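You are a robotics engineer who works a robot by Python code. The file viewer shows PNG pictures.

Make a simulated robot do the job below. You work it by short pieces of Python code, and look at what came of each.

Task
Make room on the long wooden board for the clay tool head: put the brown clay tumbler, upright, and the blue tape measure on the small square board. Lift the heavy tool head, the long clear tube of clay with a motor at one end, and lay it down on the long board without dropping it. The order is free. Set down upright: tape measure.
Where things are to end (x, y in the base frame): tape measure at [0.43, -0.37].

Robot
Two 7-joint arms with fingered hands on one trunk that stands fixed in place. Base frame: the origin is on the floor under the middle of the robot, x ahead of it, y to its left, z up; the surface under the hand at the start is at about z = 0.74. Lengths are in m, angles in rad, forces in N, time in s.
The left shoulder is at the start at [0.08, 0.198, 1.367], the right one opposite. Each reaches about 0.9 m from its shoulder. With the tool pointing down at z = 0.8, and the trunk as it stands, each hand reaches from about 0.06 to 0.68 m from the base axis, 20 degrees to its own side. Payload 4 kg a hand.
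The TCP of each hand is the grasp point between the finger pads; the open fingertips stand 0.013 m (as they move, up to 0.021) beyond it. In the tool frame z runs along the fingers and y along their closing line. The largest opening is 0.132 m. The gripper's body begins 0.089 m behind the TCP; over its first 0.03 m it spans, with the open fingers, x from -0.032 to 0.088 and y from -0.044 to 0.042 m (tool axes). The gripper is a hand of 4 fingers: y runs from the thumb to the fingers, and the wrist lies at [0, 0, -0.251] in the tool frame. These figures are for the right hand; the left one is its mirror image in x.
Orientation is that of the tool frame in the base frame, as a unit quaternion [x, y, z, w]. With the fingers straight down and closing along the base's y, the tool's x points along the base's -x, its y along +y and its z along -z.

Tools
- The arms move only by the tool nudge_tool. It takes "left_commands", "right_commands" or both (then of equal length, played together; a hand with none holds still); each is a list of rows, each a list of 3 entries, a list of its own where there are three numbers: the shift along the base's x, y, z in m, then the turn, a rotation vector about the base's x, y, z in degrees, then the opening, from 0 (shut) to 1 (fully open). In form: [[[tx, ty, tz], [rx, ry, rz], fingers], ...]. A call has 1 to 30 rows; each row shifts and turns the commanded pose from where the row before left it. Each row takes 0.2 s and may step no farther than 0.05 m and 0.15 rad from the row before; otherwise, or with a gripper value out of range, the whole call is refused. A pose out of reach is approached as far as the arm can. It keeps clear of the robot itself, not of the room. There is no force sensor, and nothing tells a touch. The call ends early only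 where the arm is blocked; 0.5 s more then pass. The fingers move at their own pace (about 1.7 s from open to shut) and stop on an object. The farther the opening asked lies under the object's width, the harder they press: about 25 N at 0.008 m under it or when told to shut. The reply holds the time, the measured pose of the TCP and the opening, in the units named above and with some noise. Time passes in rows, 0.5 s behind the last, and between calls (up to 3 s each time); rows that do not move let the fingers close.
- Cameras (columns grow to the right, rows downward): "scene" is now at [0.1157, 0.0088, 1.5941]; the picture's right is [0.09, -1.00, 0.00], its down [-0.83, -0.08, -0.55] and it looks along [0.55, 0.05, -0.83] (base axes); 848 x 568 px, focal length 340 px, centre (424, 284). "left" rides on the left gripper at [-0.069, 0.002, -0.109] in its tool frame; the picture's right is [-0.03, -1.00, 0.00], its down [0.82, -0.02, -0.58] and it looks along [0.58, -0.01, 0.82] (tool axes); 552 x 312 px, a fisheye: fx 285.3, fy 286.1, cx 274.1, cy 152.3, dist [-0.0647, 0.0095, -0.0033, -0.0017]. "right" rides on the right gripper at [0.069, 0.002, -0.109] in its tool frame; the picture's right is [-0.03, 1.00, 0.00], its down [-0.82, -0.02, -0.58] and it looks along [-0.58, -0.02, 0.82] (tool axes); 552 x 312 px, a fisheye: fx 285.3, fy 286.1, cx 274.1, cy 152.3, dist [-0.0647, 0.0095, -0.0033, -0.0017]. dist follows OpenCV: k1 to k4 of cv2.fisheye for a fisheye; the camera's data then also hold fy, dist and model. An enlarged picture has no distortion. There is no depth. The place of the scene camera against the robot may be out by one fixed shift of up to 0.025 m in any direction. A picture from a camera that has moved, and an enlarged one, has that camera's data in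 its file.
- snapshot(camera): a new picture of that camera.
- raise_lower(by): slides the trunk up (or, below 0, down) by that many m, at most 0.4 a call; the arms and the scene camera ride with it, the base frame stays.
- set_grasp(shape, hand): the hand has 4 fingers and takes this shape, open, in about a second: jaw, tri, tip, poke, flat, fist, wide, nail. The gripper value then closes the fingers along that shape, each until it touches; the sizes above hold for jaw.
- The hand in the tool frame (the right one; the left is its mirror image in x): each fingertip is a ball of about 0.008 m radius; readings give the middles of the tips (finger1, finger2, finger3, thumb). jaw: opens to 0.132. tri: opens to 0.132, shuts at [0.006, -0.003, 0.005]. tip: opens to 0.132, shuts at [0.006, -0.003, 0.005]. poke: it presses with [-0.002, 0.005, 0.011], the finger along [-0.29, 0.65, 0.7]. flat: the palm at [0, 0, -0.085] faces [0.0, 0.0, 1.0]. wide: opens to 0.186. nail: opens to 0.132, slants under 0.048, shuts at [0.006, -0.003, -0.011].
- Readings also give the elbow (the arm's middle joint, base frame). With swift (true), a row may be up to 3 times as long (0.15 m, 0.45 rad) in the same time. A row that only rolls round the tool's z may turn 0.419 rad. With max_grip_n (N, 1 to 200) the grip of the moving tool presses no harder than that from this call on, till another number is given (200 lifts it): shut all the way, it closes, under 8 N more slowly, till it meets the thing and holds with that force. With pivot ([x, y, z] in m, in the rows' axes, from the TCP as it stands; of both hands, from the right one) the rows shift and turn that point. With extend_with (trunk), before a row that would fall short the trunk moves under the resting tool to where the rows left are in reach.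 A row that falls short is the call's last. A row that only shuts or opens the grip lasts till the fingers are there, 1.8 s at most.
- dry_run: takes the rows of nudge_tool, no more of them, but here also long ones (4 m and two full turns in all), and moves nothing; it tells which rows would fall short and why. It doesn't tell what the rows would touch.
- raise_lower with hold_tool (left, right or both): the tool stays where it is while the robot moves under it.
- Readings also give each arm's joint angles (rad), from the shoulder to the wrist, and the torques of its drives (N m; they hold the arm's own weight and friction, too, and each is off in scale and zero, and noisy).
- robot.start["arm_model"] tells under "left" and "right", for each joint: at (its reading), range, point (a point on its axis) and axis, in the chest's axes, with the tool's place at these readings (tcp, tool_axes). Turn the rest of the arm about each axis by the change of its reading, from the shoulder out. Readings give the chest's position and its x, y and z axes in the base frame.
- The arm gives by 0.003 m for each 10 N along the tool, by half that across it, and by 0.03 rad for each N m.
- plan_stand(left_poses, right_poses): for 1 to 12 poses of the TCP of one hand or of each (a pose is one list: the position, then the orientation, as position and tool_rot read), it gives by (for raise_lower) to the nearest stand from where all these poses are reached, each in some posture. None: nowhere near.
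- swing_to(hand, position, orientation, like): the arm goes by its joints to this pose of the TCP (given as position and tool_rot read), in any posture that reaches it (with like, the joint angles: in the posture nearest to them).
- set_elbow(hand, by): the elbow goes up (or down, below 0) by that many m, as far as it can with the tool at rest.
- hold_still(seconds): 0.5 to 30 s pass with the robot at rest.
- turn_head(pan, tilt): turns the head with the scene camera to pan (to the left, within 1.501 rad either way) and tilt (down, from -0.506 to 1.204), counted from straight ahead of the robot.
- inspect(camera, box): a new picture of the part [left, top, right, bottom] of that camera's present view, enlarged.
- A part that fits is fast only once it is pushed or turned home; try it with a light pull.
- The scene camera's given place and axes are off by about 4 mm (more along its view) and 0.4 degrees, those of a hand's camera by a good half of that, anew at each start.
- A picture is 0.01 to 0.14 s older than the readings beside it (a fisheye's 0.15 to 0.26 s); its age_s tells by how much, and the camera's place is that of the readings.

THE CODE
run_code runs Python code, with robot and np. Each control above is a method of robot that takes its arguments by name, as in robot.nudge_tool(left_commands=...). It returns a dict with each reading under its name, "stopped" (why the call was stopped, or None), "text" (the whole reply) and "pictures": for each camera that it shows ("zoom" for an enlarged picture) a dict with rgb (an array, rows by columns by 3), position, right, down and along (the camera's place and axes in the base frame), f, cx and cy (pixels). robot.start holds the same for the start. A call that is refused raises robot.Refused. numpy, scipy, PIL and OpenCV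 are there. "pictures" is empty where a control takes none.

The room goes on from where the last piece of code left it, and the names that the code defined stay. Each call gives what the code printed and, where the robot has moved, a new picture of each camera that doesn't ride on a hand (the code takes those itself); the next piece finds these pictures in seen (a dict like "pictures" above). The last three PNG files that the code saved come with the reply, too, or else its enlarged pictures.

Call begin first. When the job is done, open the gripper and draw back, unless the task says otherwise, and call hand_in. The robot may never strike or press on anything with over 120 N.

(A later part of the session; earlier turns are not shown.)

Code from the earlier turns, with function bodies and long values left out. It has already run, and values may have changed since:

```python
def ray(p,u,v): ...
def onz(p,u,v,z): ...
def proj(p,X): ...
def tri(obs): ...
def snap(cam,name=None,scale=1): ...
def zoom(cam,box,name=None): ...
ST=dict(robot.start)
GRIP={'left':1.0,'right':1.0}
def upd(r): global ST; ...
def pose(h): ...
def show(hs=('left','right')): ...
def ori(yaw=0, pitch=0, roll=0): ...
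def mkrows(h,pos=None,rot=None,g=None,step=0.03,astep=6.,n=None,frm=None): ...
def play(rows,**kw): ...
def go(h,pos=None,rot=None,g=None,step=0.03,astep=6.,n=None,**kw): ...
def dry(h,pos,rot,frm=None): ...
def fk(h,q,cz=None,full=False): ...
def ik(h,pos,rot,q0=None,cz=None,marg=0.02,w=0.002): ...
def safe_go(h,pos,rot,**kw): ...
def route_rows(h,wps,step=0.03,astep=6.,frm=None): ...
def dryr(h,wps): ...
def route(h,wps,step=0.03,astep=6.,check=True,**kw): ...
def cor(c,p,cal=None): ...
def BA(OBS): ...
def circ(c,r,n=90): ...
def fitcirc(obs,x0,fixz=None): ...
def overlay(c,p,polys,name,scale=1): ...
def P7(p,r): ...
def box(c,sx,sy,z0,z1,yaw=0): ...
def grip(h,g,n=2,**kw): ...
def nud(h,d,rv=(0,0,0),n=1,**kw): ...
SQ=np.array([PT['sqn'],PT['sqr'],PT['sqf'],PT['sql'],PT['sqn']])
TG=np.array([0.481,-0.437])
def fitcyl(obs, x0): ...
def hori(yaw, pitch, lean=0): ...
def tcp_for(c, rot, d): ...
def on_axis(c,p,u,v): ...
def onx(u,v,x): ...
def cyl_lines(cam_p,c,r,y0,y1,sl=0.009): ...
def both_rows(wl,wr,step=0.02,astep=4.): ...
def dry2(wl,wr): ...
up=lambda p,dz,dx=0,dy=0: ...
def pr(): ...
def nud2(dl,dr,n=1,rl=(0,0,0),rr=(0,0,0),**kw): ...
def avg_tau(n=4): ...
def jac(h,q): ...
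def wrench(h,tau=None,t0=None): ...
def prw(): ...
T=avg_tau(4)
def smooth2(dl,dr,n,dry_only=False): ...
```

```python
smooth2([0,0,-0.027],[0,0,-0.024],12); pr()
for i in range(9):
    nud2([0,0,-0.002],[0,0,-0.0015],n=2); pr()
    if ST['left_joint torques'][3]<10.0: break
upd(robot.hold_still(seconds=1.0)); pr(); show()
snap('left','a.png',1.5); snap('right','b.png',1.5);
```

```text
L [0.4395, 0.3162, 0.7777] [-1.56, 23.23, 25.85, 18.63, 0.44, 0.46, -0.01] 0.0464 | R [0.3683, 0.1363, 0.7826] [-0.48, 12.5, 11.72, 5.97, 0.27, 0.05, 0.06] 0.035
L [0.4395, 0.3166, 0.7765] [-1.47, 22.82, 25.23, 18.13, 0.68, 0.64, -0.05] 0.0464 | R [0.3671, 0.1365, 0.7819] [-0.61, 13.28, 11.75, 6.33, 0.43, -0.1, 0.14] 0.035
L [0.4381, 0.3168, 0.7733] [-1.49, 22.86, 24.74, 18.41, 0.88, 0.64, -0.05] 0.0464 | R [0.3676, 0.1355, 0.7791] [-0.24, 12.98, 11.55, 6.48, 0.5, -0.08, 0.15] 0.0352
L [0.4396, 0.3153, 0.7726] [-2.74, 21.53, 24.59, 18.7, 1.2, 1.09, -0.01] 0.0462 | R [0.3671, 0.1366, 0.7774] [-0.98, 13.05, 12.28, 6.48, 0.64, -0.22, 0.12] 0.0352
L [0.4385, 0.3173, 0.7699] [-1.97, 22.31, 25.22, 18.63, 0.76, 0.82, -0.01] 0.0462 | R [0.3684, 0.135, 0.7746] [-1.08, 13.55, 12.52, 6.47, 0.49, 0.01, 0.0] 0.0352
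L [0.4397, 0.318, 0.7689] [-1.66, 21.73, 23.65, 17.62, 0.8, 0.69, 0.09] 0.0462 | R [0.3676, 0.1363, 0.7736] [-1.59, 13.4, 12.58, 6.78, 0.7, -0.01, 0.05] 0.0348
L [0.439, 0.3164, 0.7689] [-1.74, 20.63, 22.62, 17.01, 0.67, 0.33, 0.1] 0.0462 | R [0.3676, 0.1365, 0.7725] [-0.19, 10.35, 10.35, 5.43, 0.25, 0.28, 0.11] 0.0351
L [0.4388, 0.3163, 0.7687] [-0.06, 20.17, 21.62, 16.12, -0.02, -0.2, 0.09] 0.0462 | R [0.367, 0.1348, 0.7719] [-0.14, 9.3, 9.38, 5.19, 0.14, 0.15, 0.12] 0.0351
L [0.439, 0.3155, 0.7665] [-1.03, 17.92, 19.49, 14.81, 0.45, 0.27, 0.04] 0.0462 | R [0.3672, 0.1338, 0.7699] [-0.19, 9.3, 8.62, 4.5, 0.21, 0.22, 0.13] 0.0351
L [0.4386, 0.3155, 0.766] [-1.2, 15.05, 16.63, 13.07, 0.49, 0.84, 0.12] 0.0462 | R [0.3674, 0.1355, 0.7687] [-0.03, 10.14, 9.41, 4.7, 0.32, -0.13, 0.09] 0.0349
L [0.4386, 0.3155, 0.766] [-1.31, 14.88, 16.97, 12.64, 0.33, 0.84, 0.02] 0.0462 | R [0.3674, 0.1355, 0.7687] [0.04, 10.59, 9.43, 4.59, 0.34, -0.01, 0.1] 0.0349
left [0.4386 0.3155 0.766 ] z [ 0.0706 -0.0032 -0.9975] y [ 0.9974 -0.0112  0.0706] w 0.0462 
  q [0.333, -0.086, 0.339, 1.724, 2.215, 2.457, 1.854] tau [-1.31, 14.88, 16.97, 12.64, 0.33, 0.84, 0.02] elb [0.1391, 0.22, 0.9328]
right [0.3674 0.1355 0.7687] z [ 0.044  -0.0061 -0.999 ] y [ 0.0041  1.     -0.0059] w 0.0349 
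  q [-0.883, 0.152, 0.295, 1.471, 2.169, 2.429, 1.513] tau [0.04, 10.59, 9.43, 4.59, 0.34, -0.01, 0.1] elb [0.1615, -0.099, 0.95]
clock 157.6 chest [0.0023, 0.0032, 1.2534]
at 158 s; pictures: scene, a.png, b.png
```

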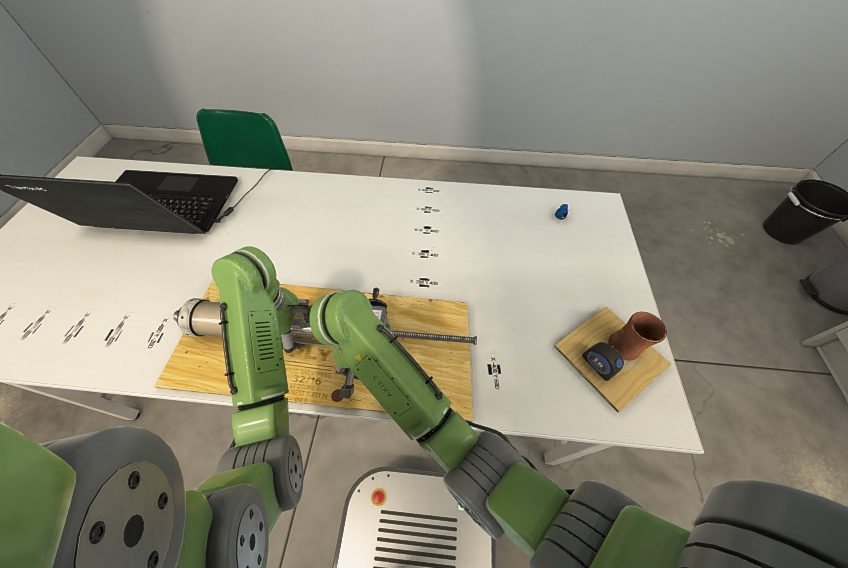

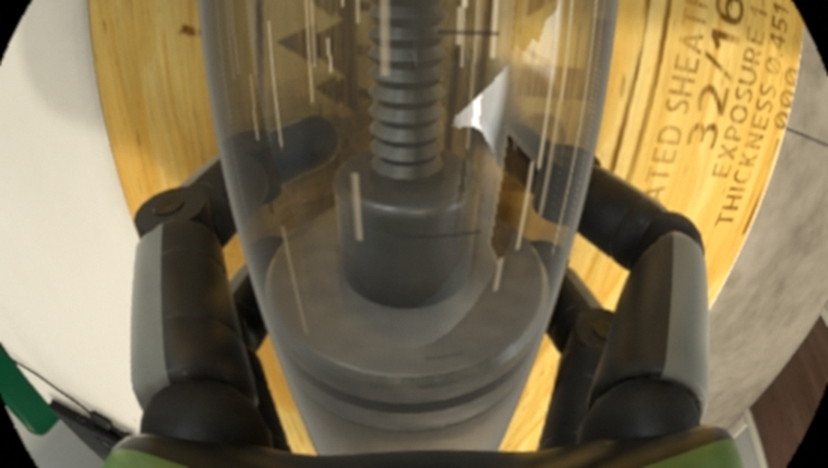

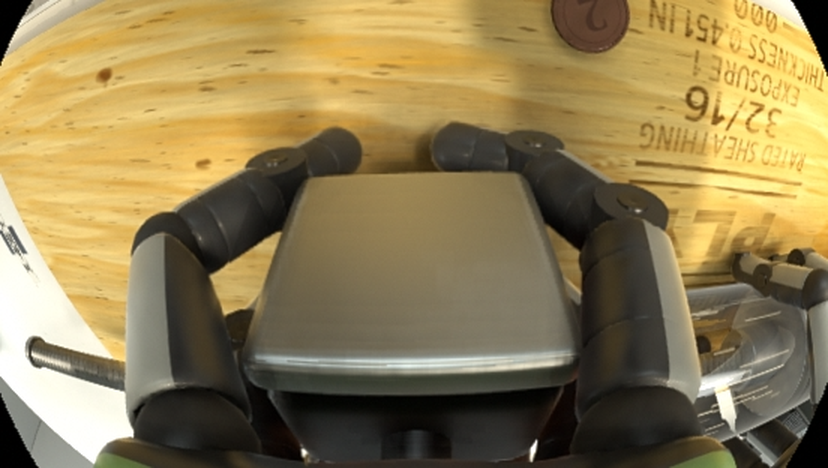

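```python
grip('right',0.3,1); pr()
play({'right':[[[0,0,0.002],[0,0,0],0.45]]*1+[[[0,0,0],[0,0,0],0.45]]}); pr()
grip('right',0.6,2); pr()
grip('left',0.36,1); pr()
grip('left',0.45,1); pr()
snap('left','a.png',1.5); snap('right','b.png',1.5);
```

```text
right w 0.0385 [[0.0185, 0.0157, 0.0016], [-0.018, 0.0163, 0.0016], [-0.0178, -0.0166, 0.0019], [0.017, -0.0253, 0.0008]] [0.3663, 0.1368, 0.7687]
L [0.4386, 0.3155, 0.766] [-1.36, 14.62, 17.34, 13.3, 0.29, 0.58, 0.03] 0.0462 | R [0.3663, 0.1368, 0.7687] [0.43, 10.95, 9.4, 4.62, 0.02, -0.05, -0.05] 0.0385
L [0.4387, 0.3154, 0.7661] [-1.16, 15.62, 16.95, 12.46, 0.31, 0.67, -0.02] 0.0462 | R [0.3666, 0.1366, 0.7686] [-0.11, 11.21, 10.91, 5.98, 0.12, 0.19, -0.05] 0.0645
right w 0.0795 [[0.0182, 0.047, 0.0068], [-0.0178, 0.0471, 0.0046], [-0.0176, -0.0471, 0.0055], [0.0179, -0.0483, 0.0054]] [0.3666, 0.1367, 0.7688]
L [0.4387, 0.3154, 0.7661] [-1.53, 15.34, 17.05, 12.81, 0.35, 0.57, 0.05] 0.0462 | R [0.3666, 0.1367, 0.7688] [-0.53, 11.14, 10.76, 5.93, 0.02, 0.13, -0.07] 0.0795
left w 0.0504 [[-0.0182, 0.0332, 0.0054], [0.0182, 0.0321, 0.0055], [0.0182, -0.0252, 0.0037], [-0.0178, -0.0315, 0.0033]] [0.438, 0.3155, 0.7649]
L [0.438, 0.3155, 0.7649] [-1.18, 8.78, 9.53, 6.26, 0.04, -0.65, -0.12] 0.0504 | R [0.3663, 0.1347, 0.7691] [-0.29, 12.0, 10.85, 5.49, 0.0, 0.22, -0.08] 0.0795
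left w 0.0567 [[-0.018, 0.037, 0.0048], [0.0182, 0.0365, 0.0048], [0.0182, -0.0271, 0.003], [-0.0183, -0.0365, 0.0038]] [0.4398, 0.3162, 0.7654]
L [0.4398, 0.3162, 0.7654] [-0.37, 6.43, 7.86, 5.77, -0.38, -0.14, -0.06] 0.0567 | R [0.3667, 0.1348, 0.7695] [-0.38, 11.3, 10.75, 5.77, 0.01, 0.22, -0.02] 0.0795
at 162 s; pictures: scene, a.png, b.png
```

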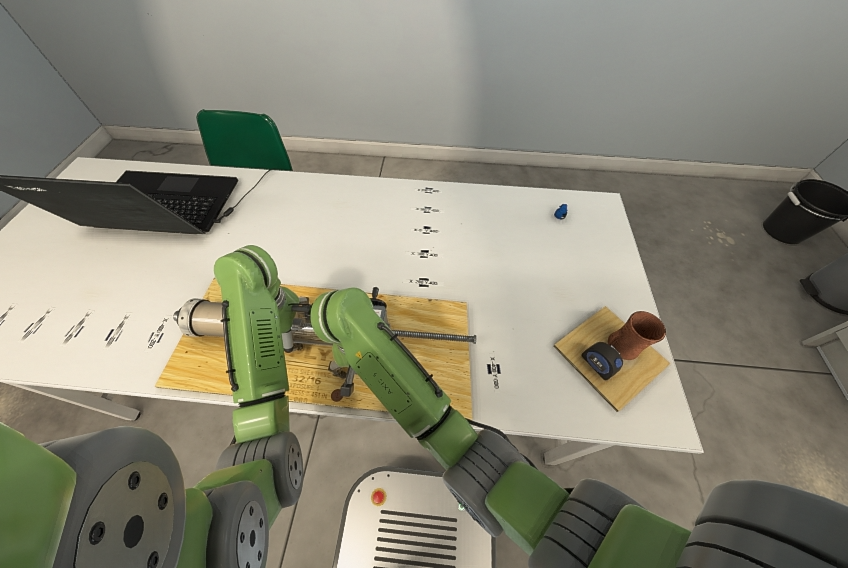

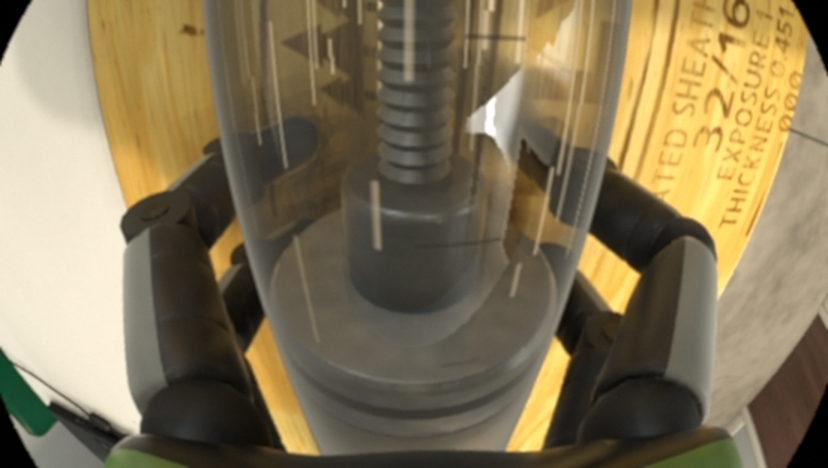

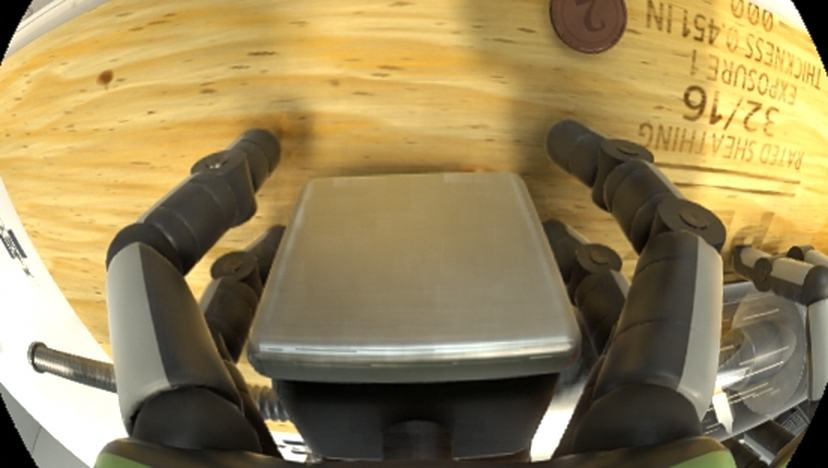

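```python
play({'left':[[[0,0,0.004],[0,0,0],0.5],[[0,0,0.003],[0,0,0],0.55]]}); pr()
play({'left':[[[0,0,0.002],[0,0,0],0.65],[[0,0,0.002],[0,0,0],0.75]]}); pr()
grip('left',0.85,2); pr()
nud2([0,0,0.002],[-0.003,0,0.003],n=2); pr()
print(ST['left_fingertips'])
snap('left','a.png',1.5); snap('right','b.png',1.5);
```

```text
L [0.4369, 0.316, 0.7673] [-0.94, 8.12, 9.05, 6.61, 0.08, -0.02, -0.04] 0.0758 | R [0.3666, 0.1349, 0.7696] [-0.43, 11.35, 10.84, 5.76, 0.08, 0.15, -0.03] 0.0795
L [0.4374, 0.316, 0.7726] [-0.66, 9.42, 9.17, 7.11, 0.12, -0.16, -0.02] 0.0936 | R [0.3667, 0.1345, 0.7702] [-0.53, 11.53, 10.89, 5.83, 0.08, 0.1, -0.03] 0.0795
left w 0.1106 [[-0.0179, 0.063, 0.0049], [0.0176, 0.064, 0.0045], [0.0178, -0.063, 0.0065], [-0.0193, -0.0635, 0.0049]] [0.4375, 0.316, 0.7725]
L [0.4375, 0.316, 0.7725] [-0.71, 9.0, 9.48, 6.8, 0.05, -0.06, -0.03] 0.1106 | R [0.3668, 0.1345, 0.7701] [-0.42, 11.56, 10.94, 5.71, 0.02, 0.19, -0.07] 0.0795
L [0.4375, 0.3147, 0.775] [-0.64, 9.08, 9.16, 6.75, 0.05, -0.09, 0.01] 0.1106 | R [0.3633, 0.1348, 0.7738] [-0.21, 11.8, 10.86, 5.5, 0.02, 0.18, -0.05] 0.0795
[[-0.0179, 0.063, 0.0049], [0.0176, 0.064, 0.0045], [0.0178, -0.063, 0.0065], [-0.0193, -0.0635, 0.0049]]
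at 166 s; pictures: scene, a.png, b.png
```

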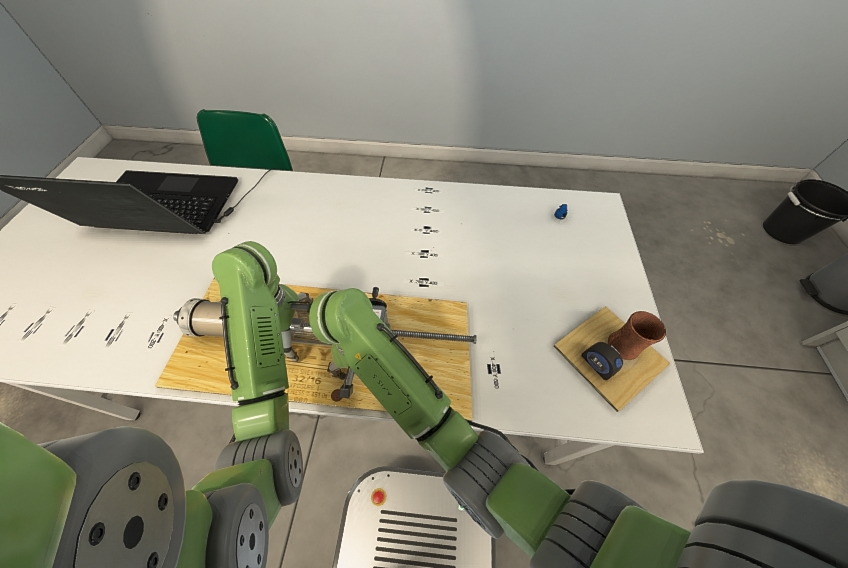

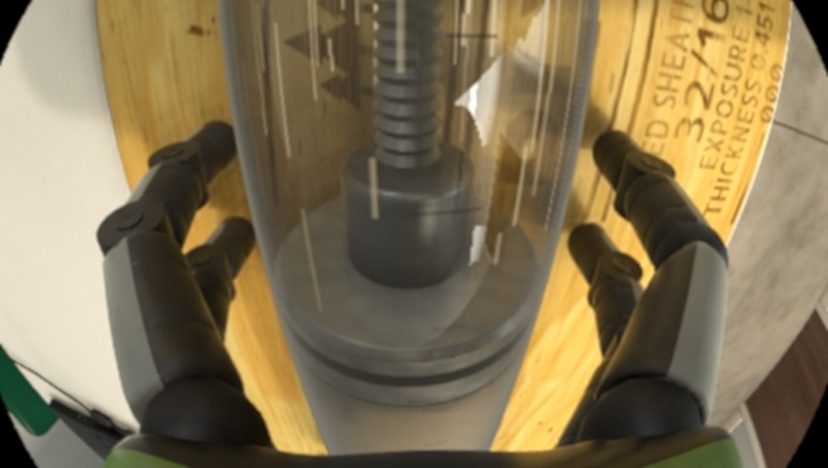

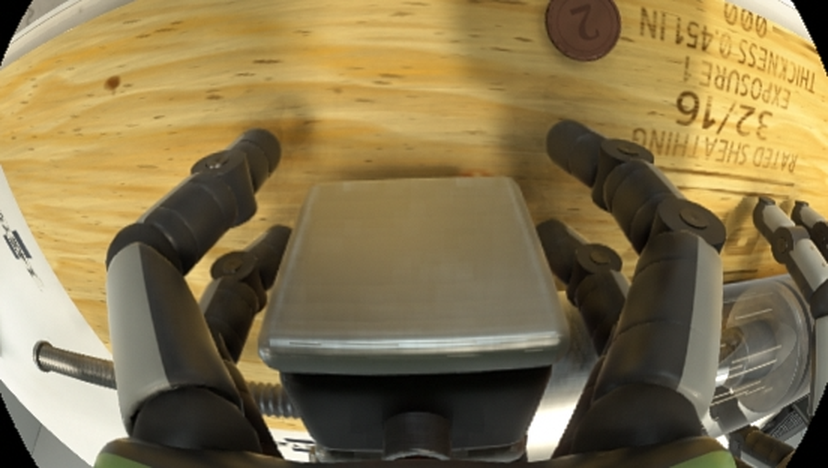

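```python
r=smooth2([0.001,0,0.05],[-0.002,0,0.05],8); pr()
if r is not None and not r.get('stopped'):
    upd(robot.raise_lower(by=0.13)); show()
    wl=[([0.34,0.56,0.97],hori(-60,0),1.0)]; wr=[([0.44,-0.1,0.98],hori(0,0),1.0),([0.42,-0.22,0.98],hori(0,0),1.0)]
    print(dryr('left',wl),dryr('right',wr))
    if ST['left_position'][2]>0.92 and ST['right_position'][2]>0.92:
        route('left',wl); route('right',wr)
F1=zoom('scene',[170,270,510,450],'a.png')
F2=zoom('scene',[520,300,680,440],'b.png')
```

```text
L [0.439, 0.3157, 0.824] [-0.48, 8.96, 10.63, 6.35, 0.01, -0.01, -0.09] 0.1106 | R [0.3615, 0.135, 0.8219] [-0.43, 11.98, 11.23, 5.35, 0.11, 0.11, -0.01] 0.0795
left [0.4403 0.3156 0.9521] z [ 0.0523  0.0039 -0.9986] y [ 0.9986 -0.0114  0.0523] w 0.1106 
  q [0.325, -0.169, 0.639, 1.613, 1.96, 2.751, 1.62] tau [-0.73, 8.56, 10.59, 6.38, 0.01, 0.06, -0.09] elb [0.1574, 0.2234, 1.0889]
right [0.3619 0.1341 0.9518] z [ 0.028  -0.0001 -0.9996] y [0.004  1.     0.0001] w 0.0795 
  q [-0.881, 0.091, 0.508, 1.433, 1.97, 2.697, 1.302] tau [-0.84, 10.63, 11.67, 5.13, -0.03, 0.24, -0.06] elb [0.1691, -0.0915, 1.1]
clock 170.3 chest [0.003, 0.0013, 1.3875]
every row is in reach every row is in reach
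left at [0.3368 0.5599 0.9701] z [-0.0017  0.001  -1.    ] y [ 0.8696  0.4937 -0.001 ] w 0.1319 q [0.953, 0.056, 0.689, 1.255, 2.026, 2.658, 1.59]
right at [ 0.4195 -0.2189  0.9794] z [-0.002 -0.004 -1.   ] y [ 0.004  1.    -0.004] w 0.132 q [0.063, -0.428, 0.974, 1.47, 1.979, 2.712, 0.351]
at 176 s; pictures: scene, a.png, b.png
```

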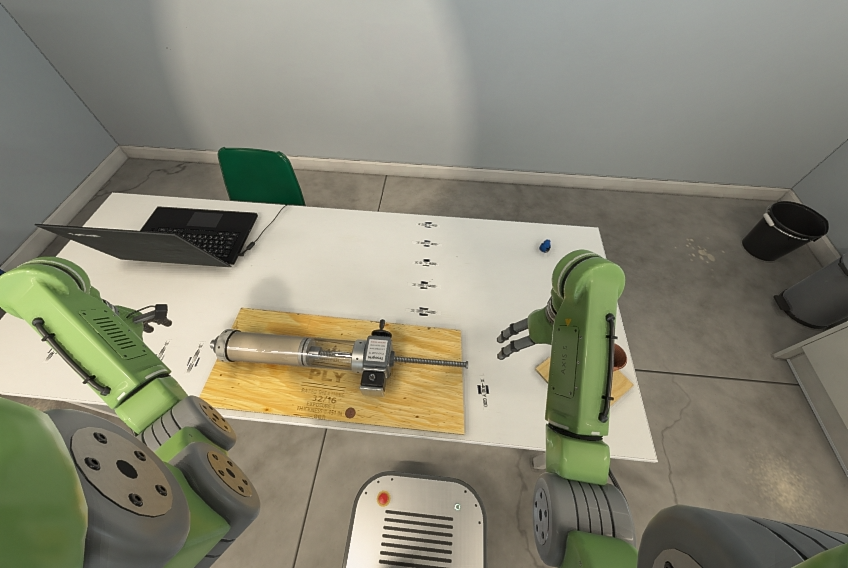

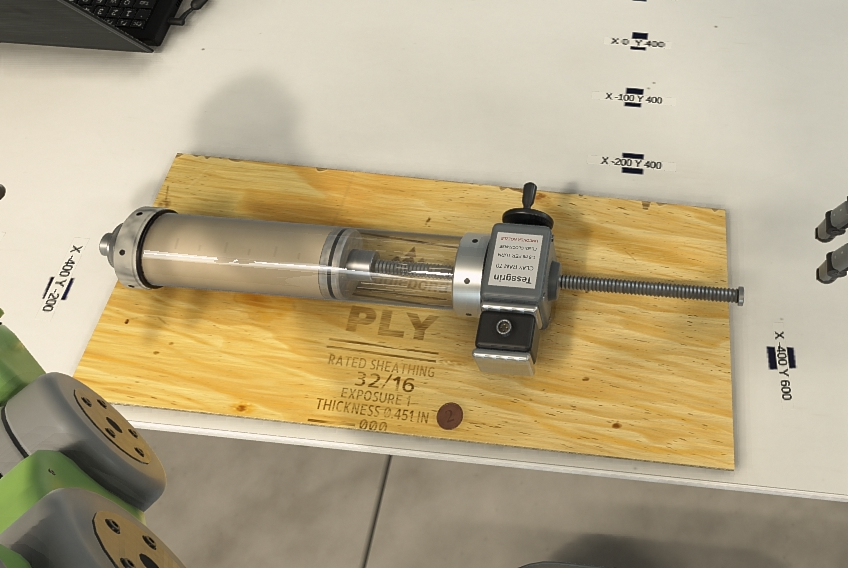

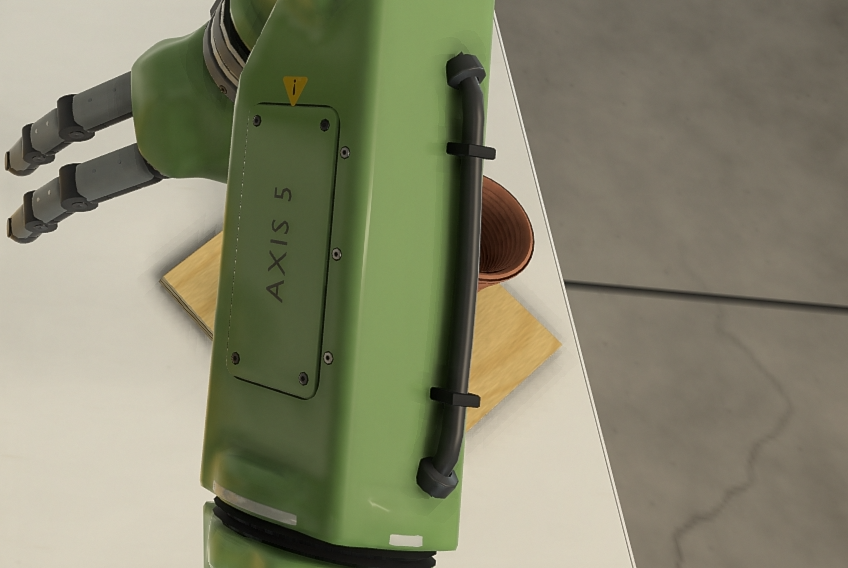

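```python
route('right',[([0.42,-0.08,0.99],hori(0,0),1.0)])
upd(robot.hold_still(seconds=3))
q=cor('s',F1)
print('coin',onz(q,449,415,0.753),'board',[onz(q,*uv,0.751) for uv in [(733,468),(725,208),(177,153)]])
print('screw end',onz(q,741,295,0.795),'nozzle',onz(q,105,243,0.795))
F2=zoom('scene',[520,300,680,440])
overlay('s',F2,box([0.43,-0.37],0.072,0.036,0.751,0.786,39.5)+[SQ,circ([*TG,0.751],0.035),circ([*TG,0.8535],0.035)],'a.png')
snap('left','b.png',1.5); snap('right','c.png',1.5); show()
```

```text
right at [ 0.4202 -0.0801  0.9906] z [ 0.004 -0.008 -1.   ] y [-0.004  1.    -0.008] w 0.132 q [-0.332, -0.358, 0.976, 1.426, 1.911, 2.784, 0.672]
coin [0.3088 0.1921 0.753 ] board [array([ 0.286, -0.092,  0.751]), array([ 0.5639, -0.0754,  0.751 ]), array([0.5756, 0.58  , 0.751 ])]
screw end [ 0.4445 -0.0916  0.795 ] nozzle [0.4394 0.5843 0.795 ]
left [0.3365 0.5602 0.9696] z [-0.002  -0.0035 -1.    ] y [ 0.8652  0.5015 -0.0035] w 0.1319 
  q [0.955, 0.154, 0.459, 1.395, 2.005, 2.684, 1.578] tau [-0.61, 12.62, 11.34, 6.83, 0.11, -0.07, -0.08] elb [0.1685, 0.3207, 1.1256]
right [ 0.419  -0.083   0.9907] z [ 0.002  0.    -1.   ] y [-0.002  1.    -0.   ] w 0.132 
  q [-0.326, -0.354, 0.97, 1.428, 1.918, 2.784, 0.67] tau [-0.54, 7.38, 11.57, 5.59, 0.07, 0.17, -0.01] elb [0.1431, -0.1745, 1.1329]
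clock 180.5 chest [0.0023, 0.0019, 1.409]
at 180 s; pictures: scene, a.png, b.png, c.png
```

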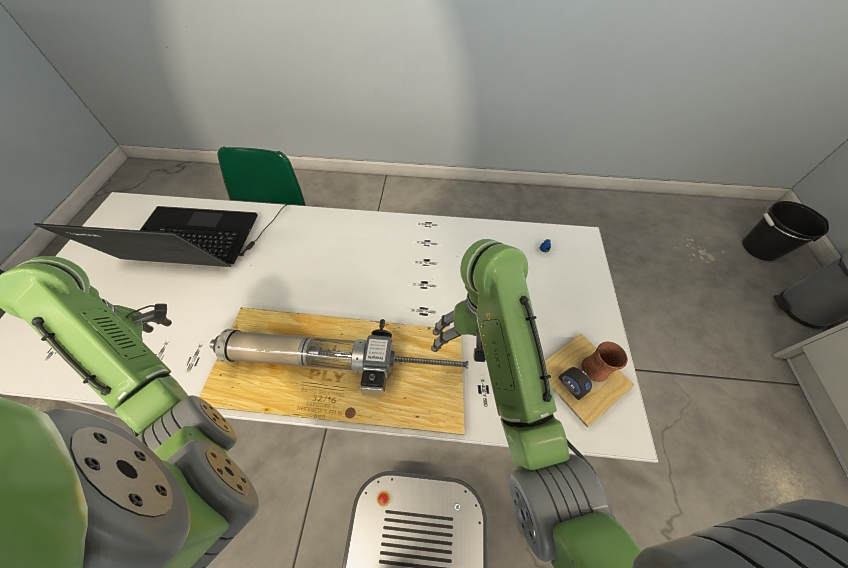

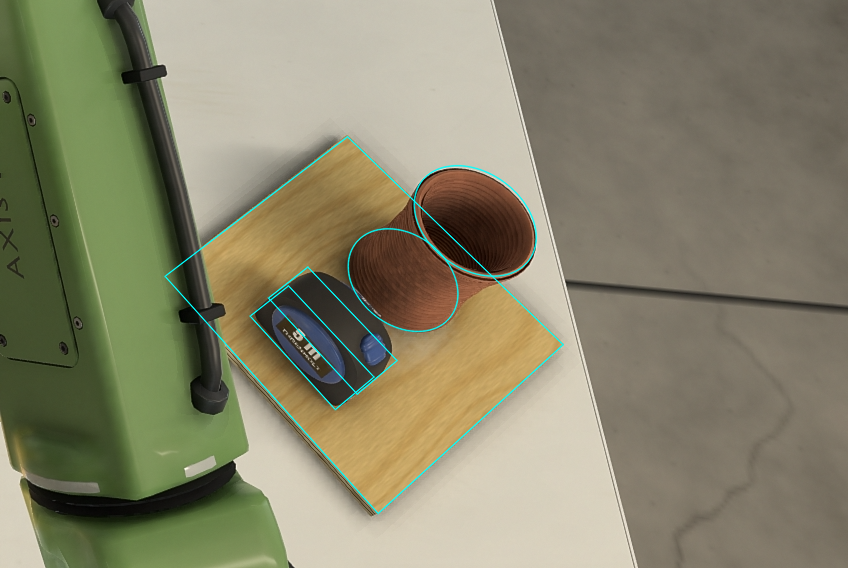

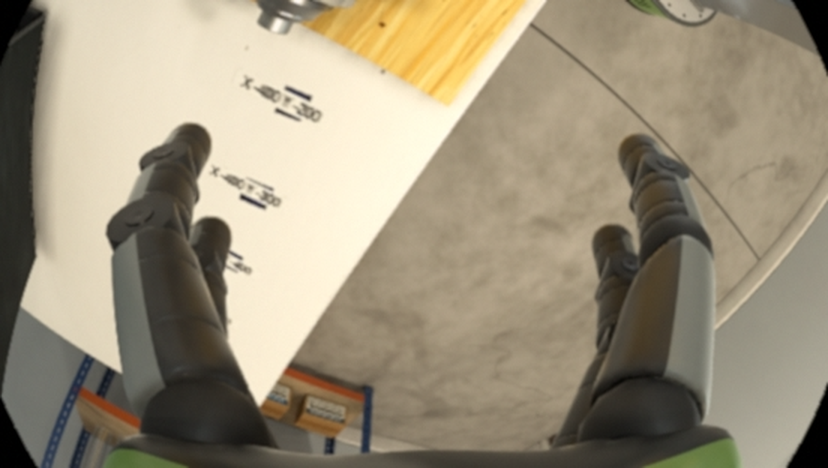

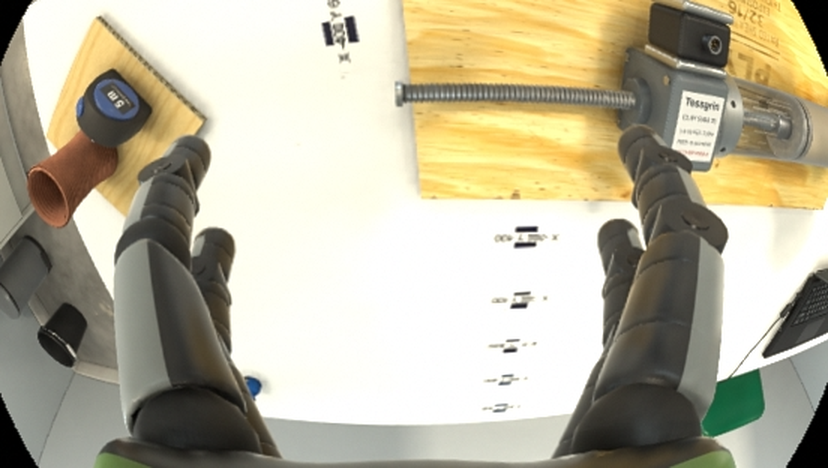

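Request:
hand_in()

```text
Handed in.
```

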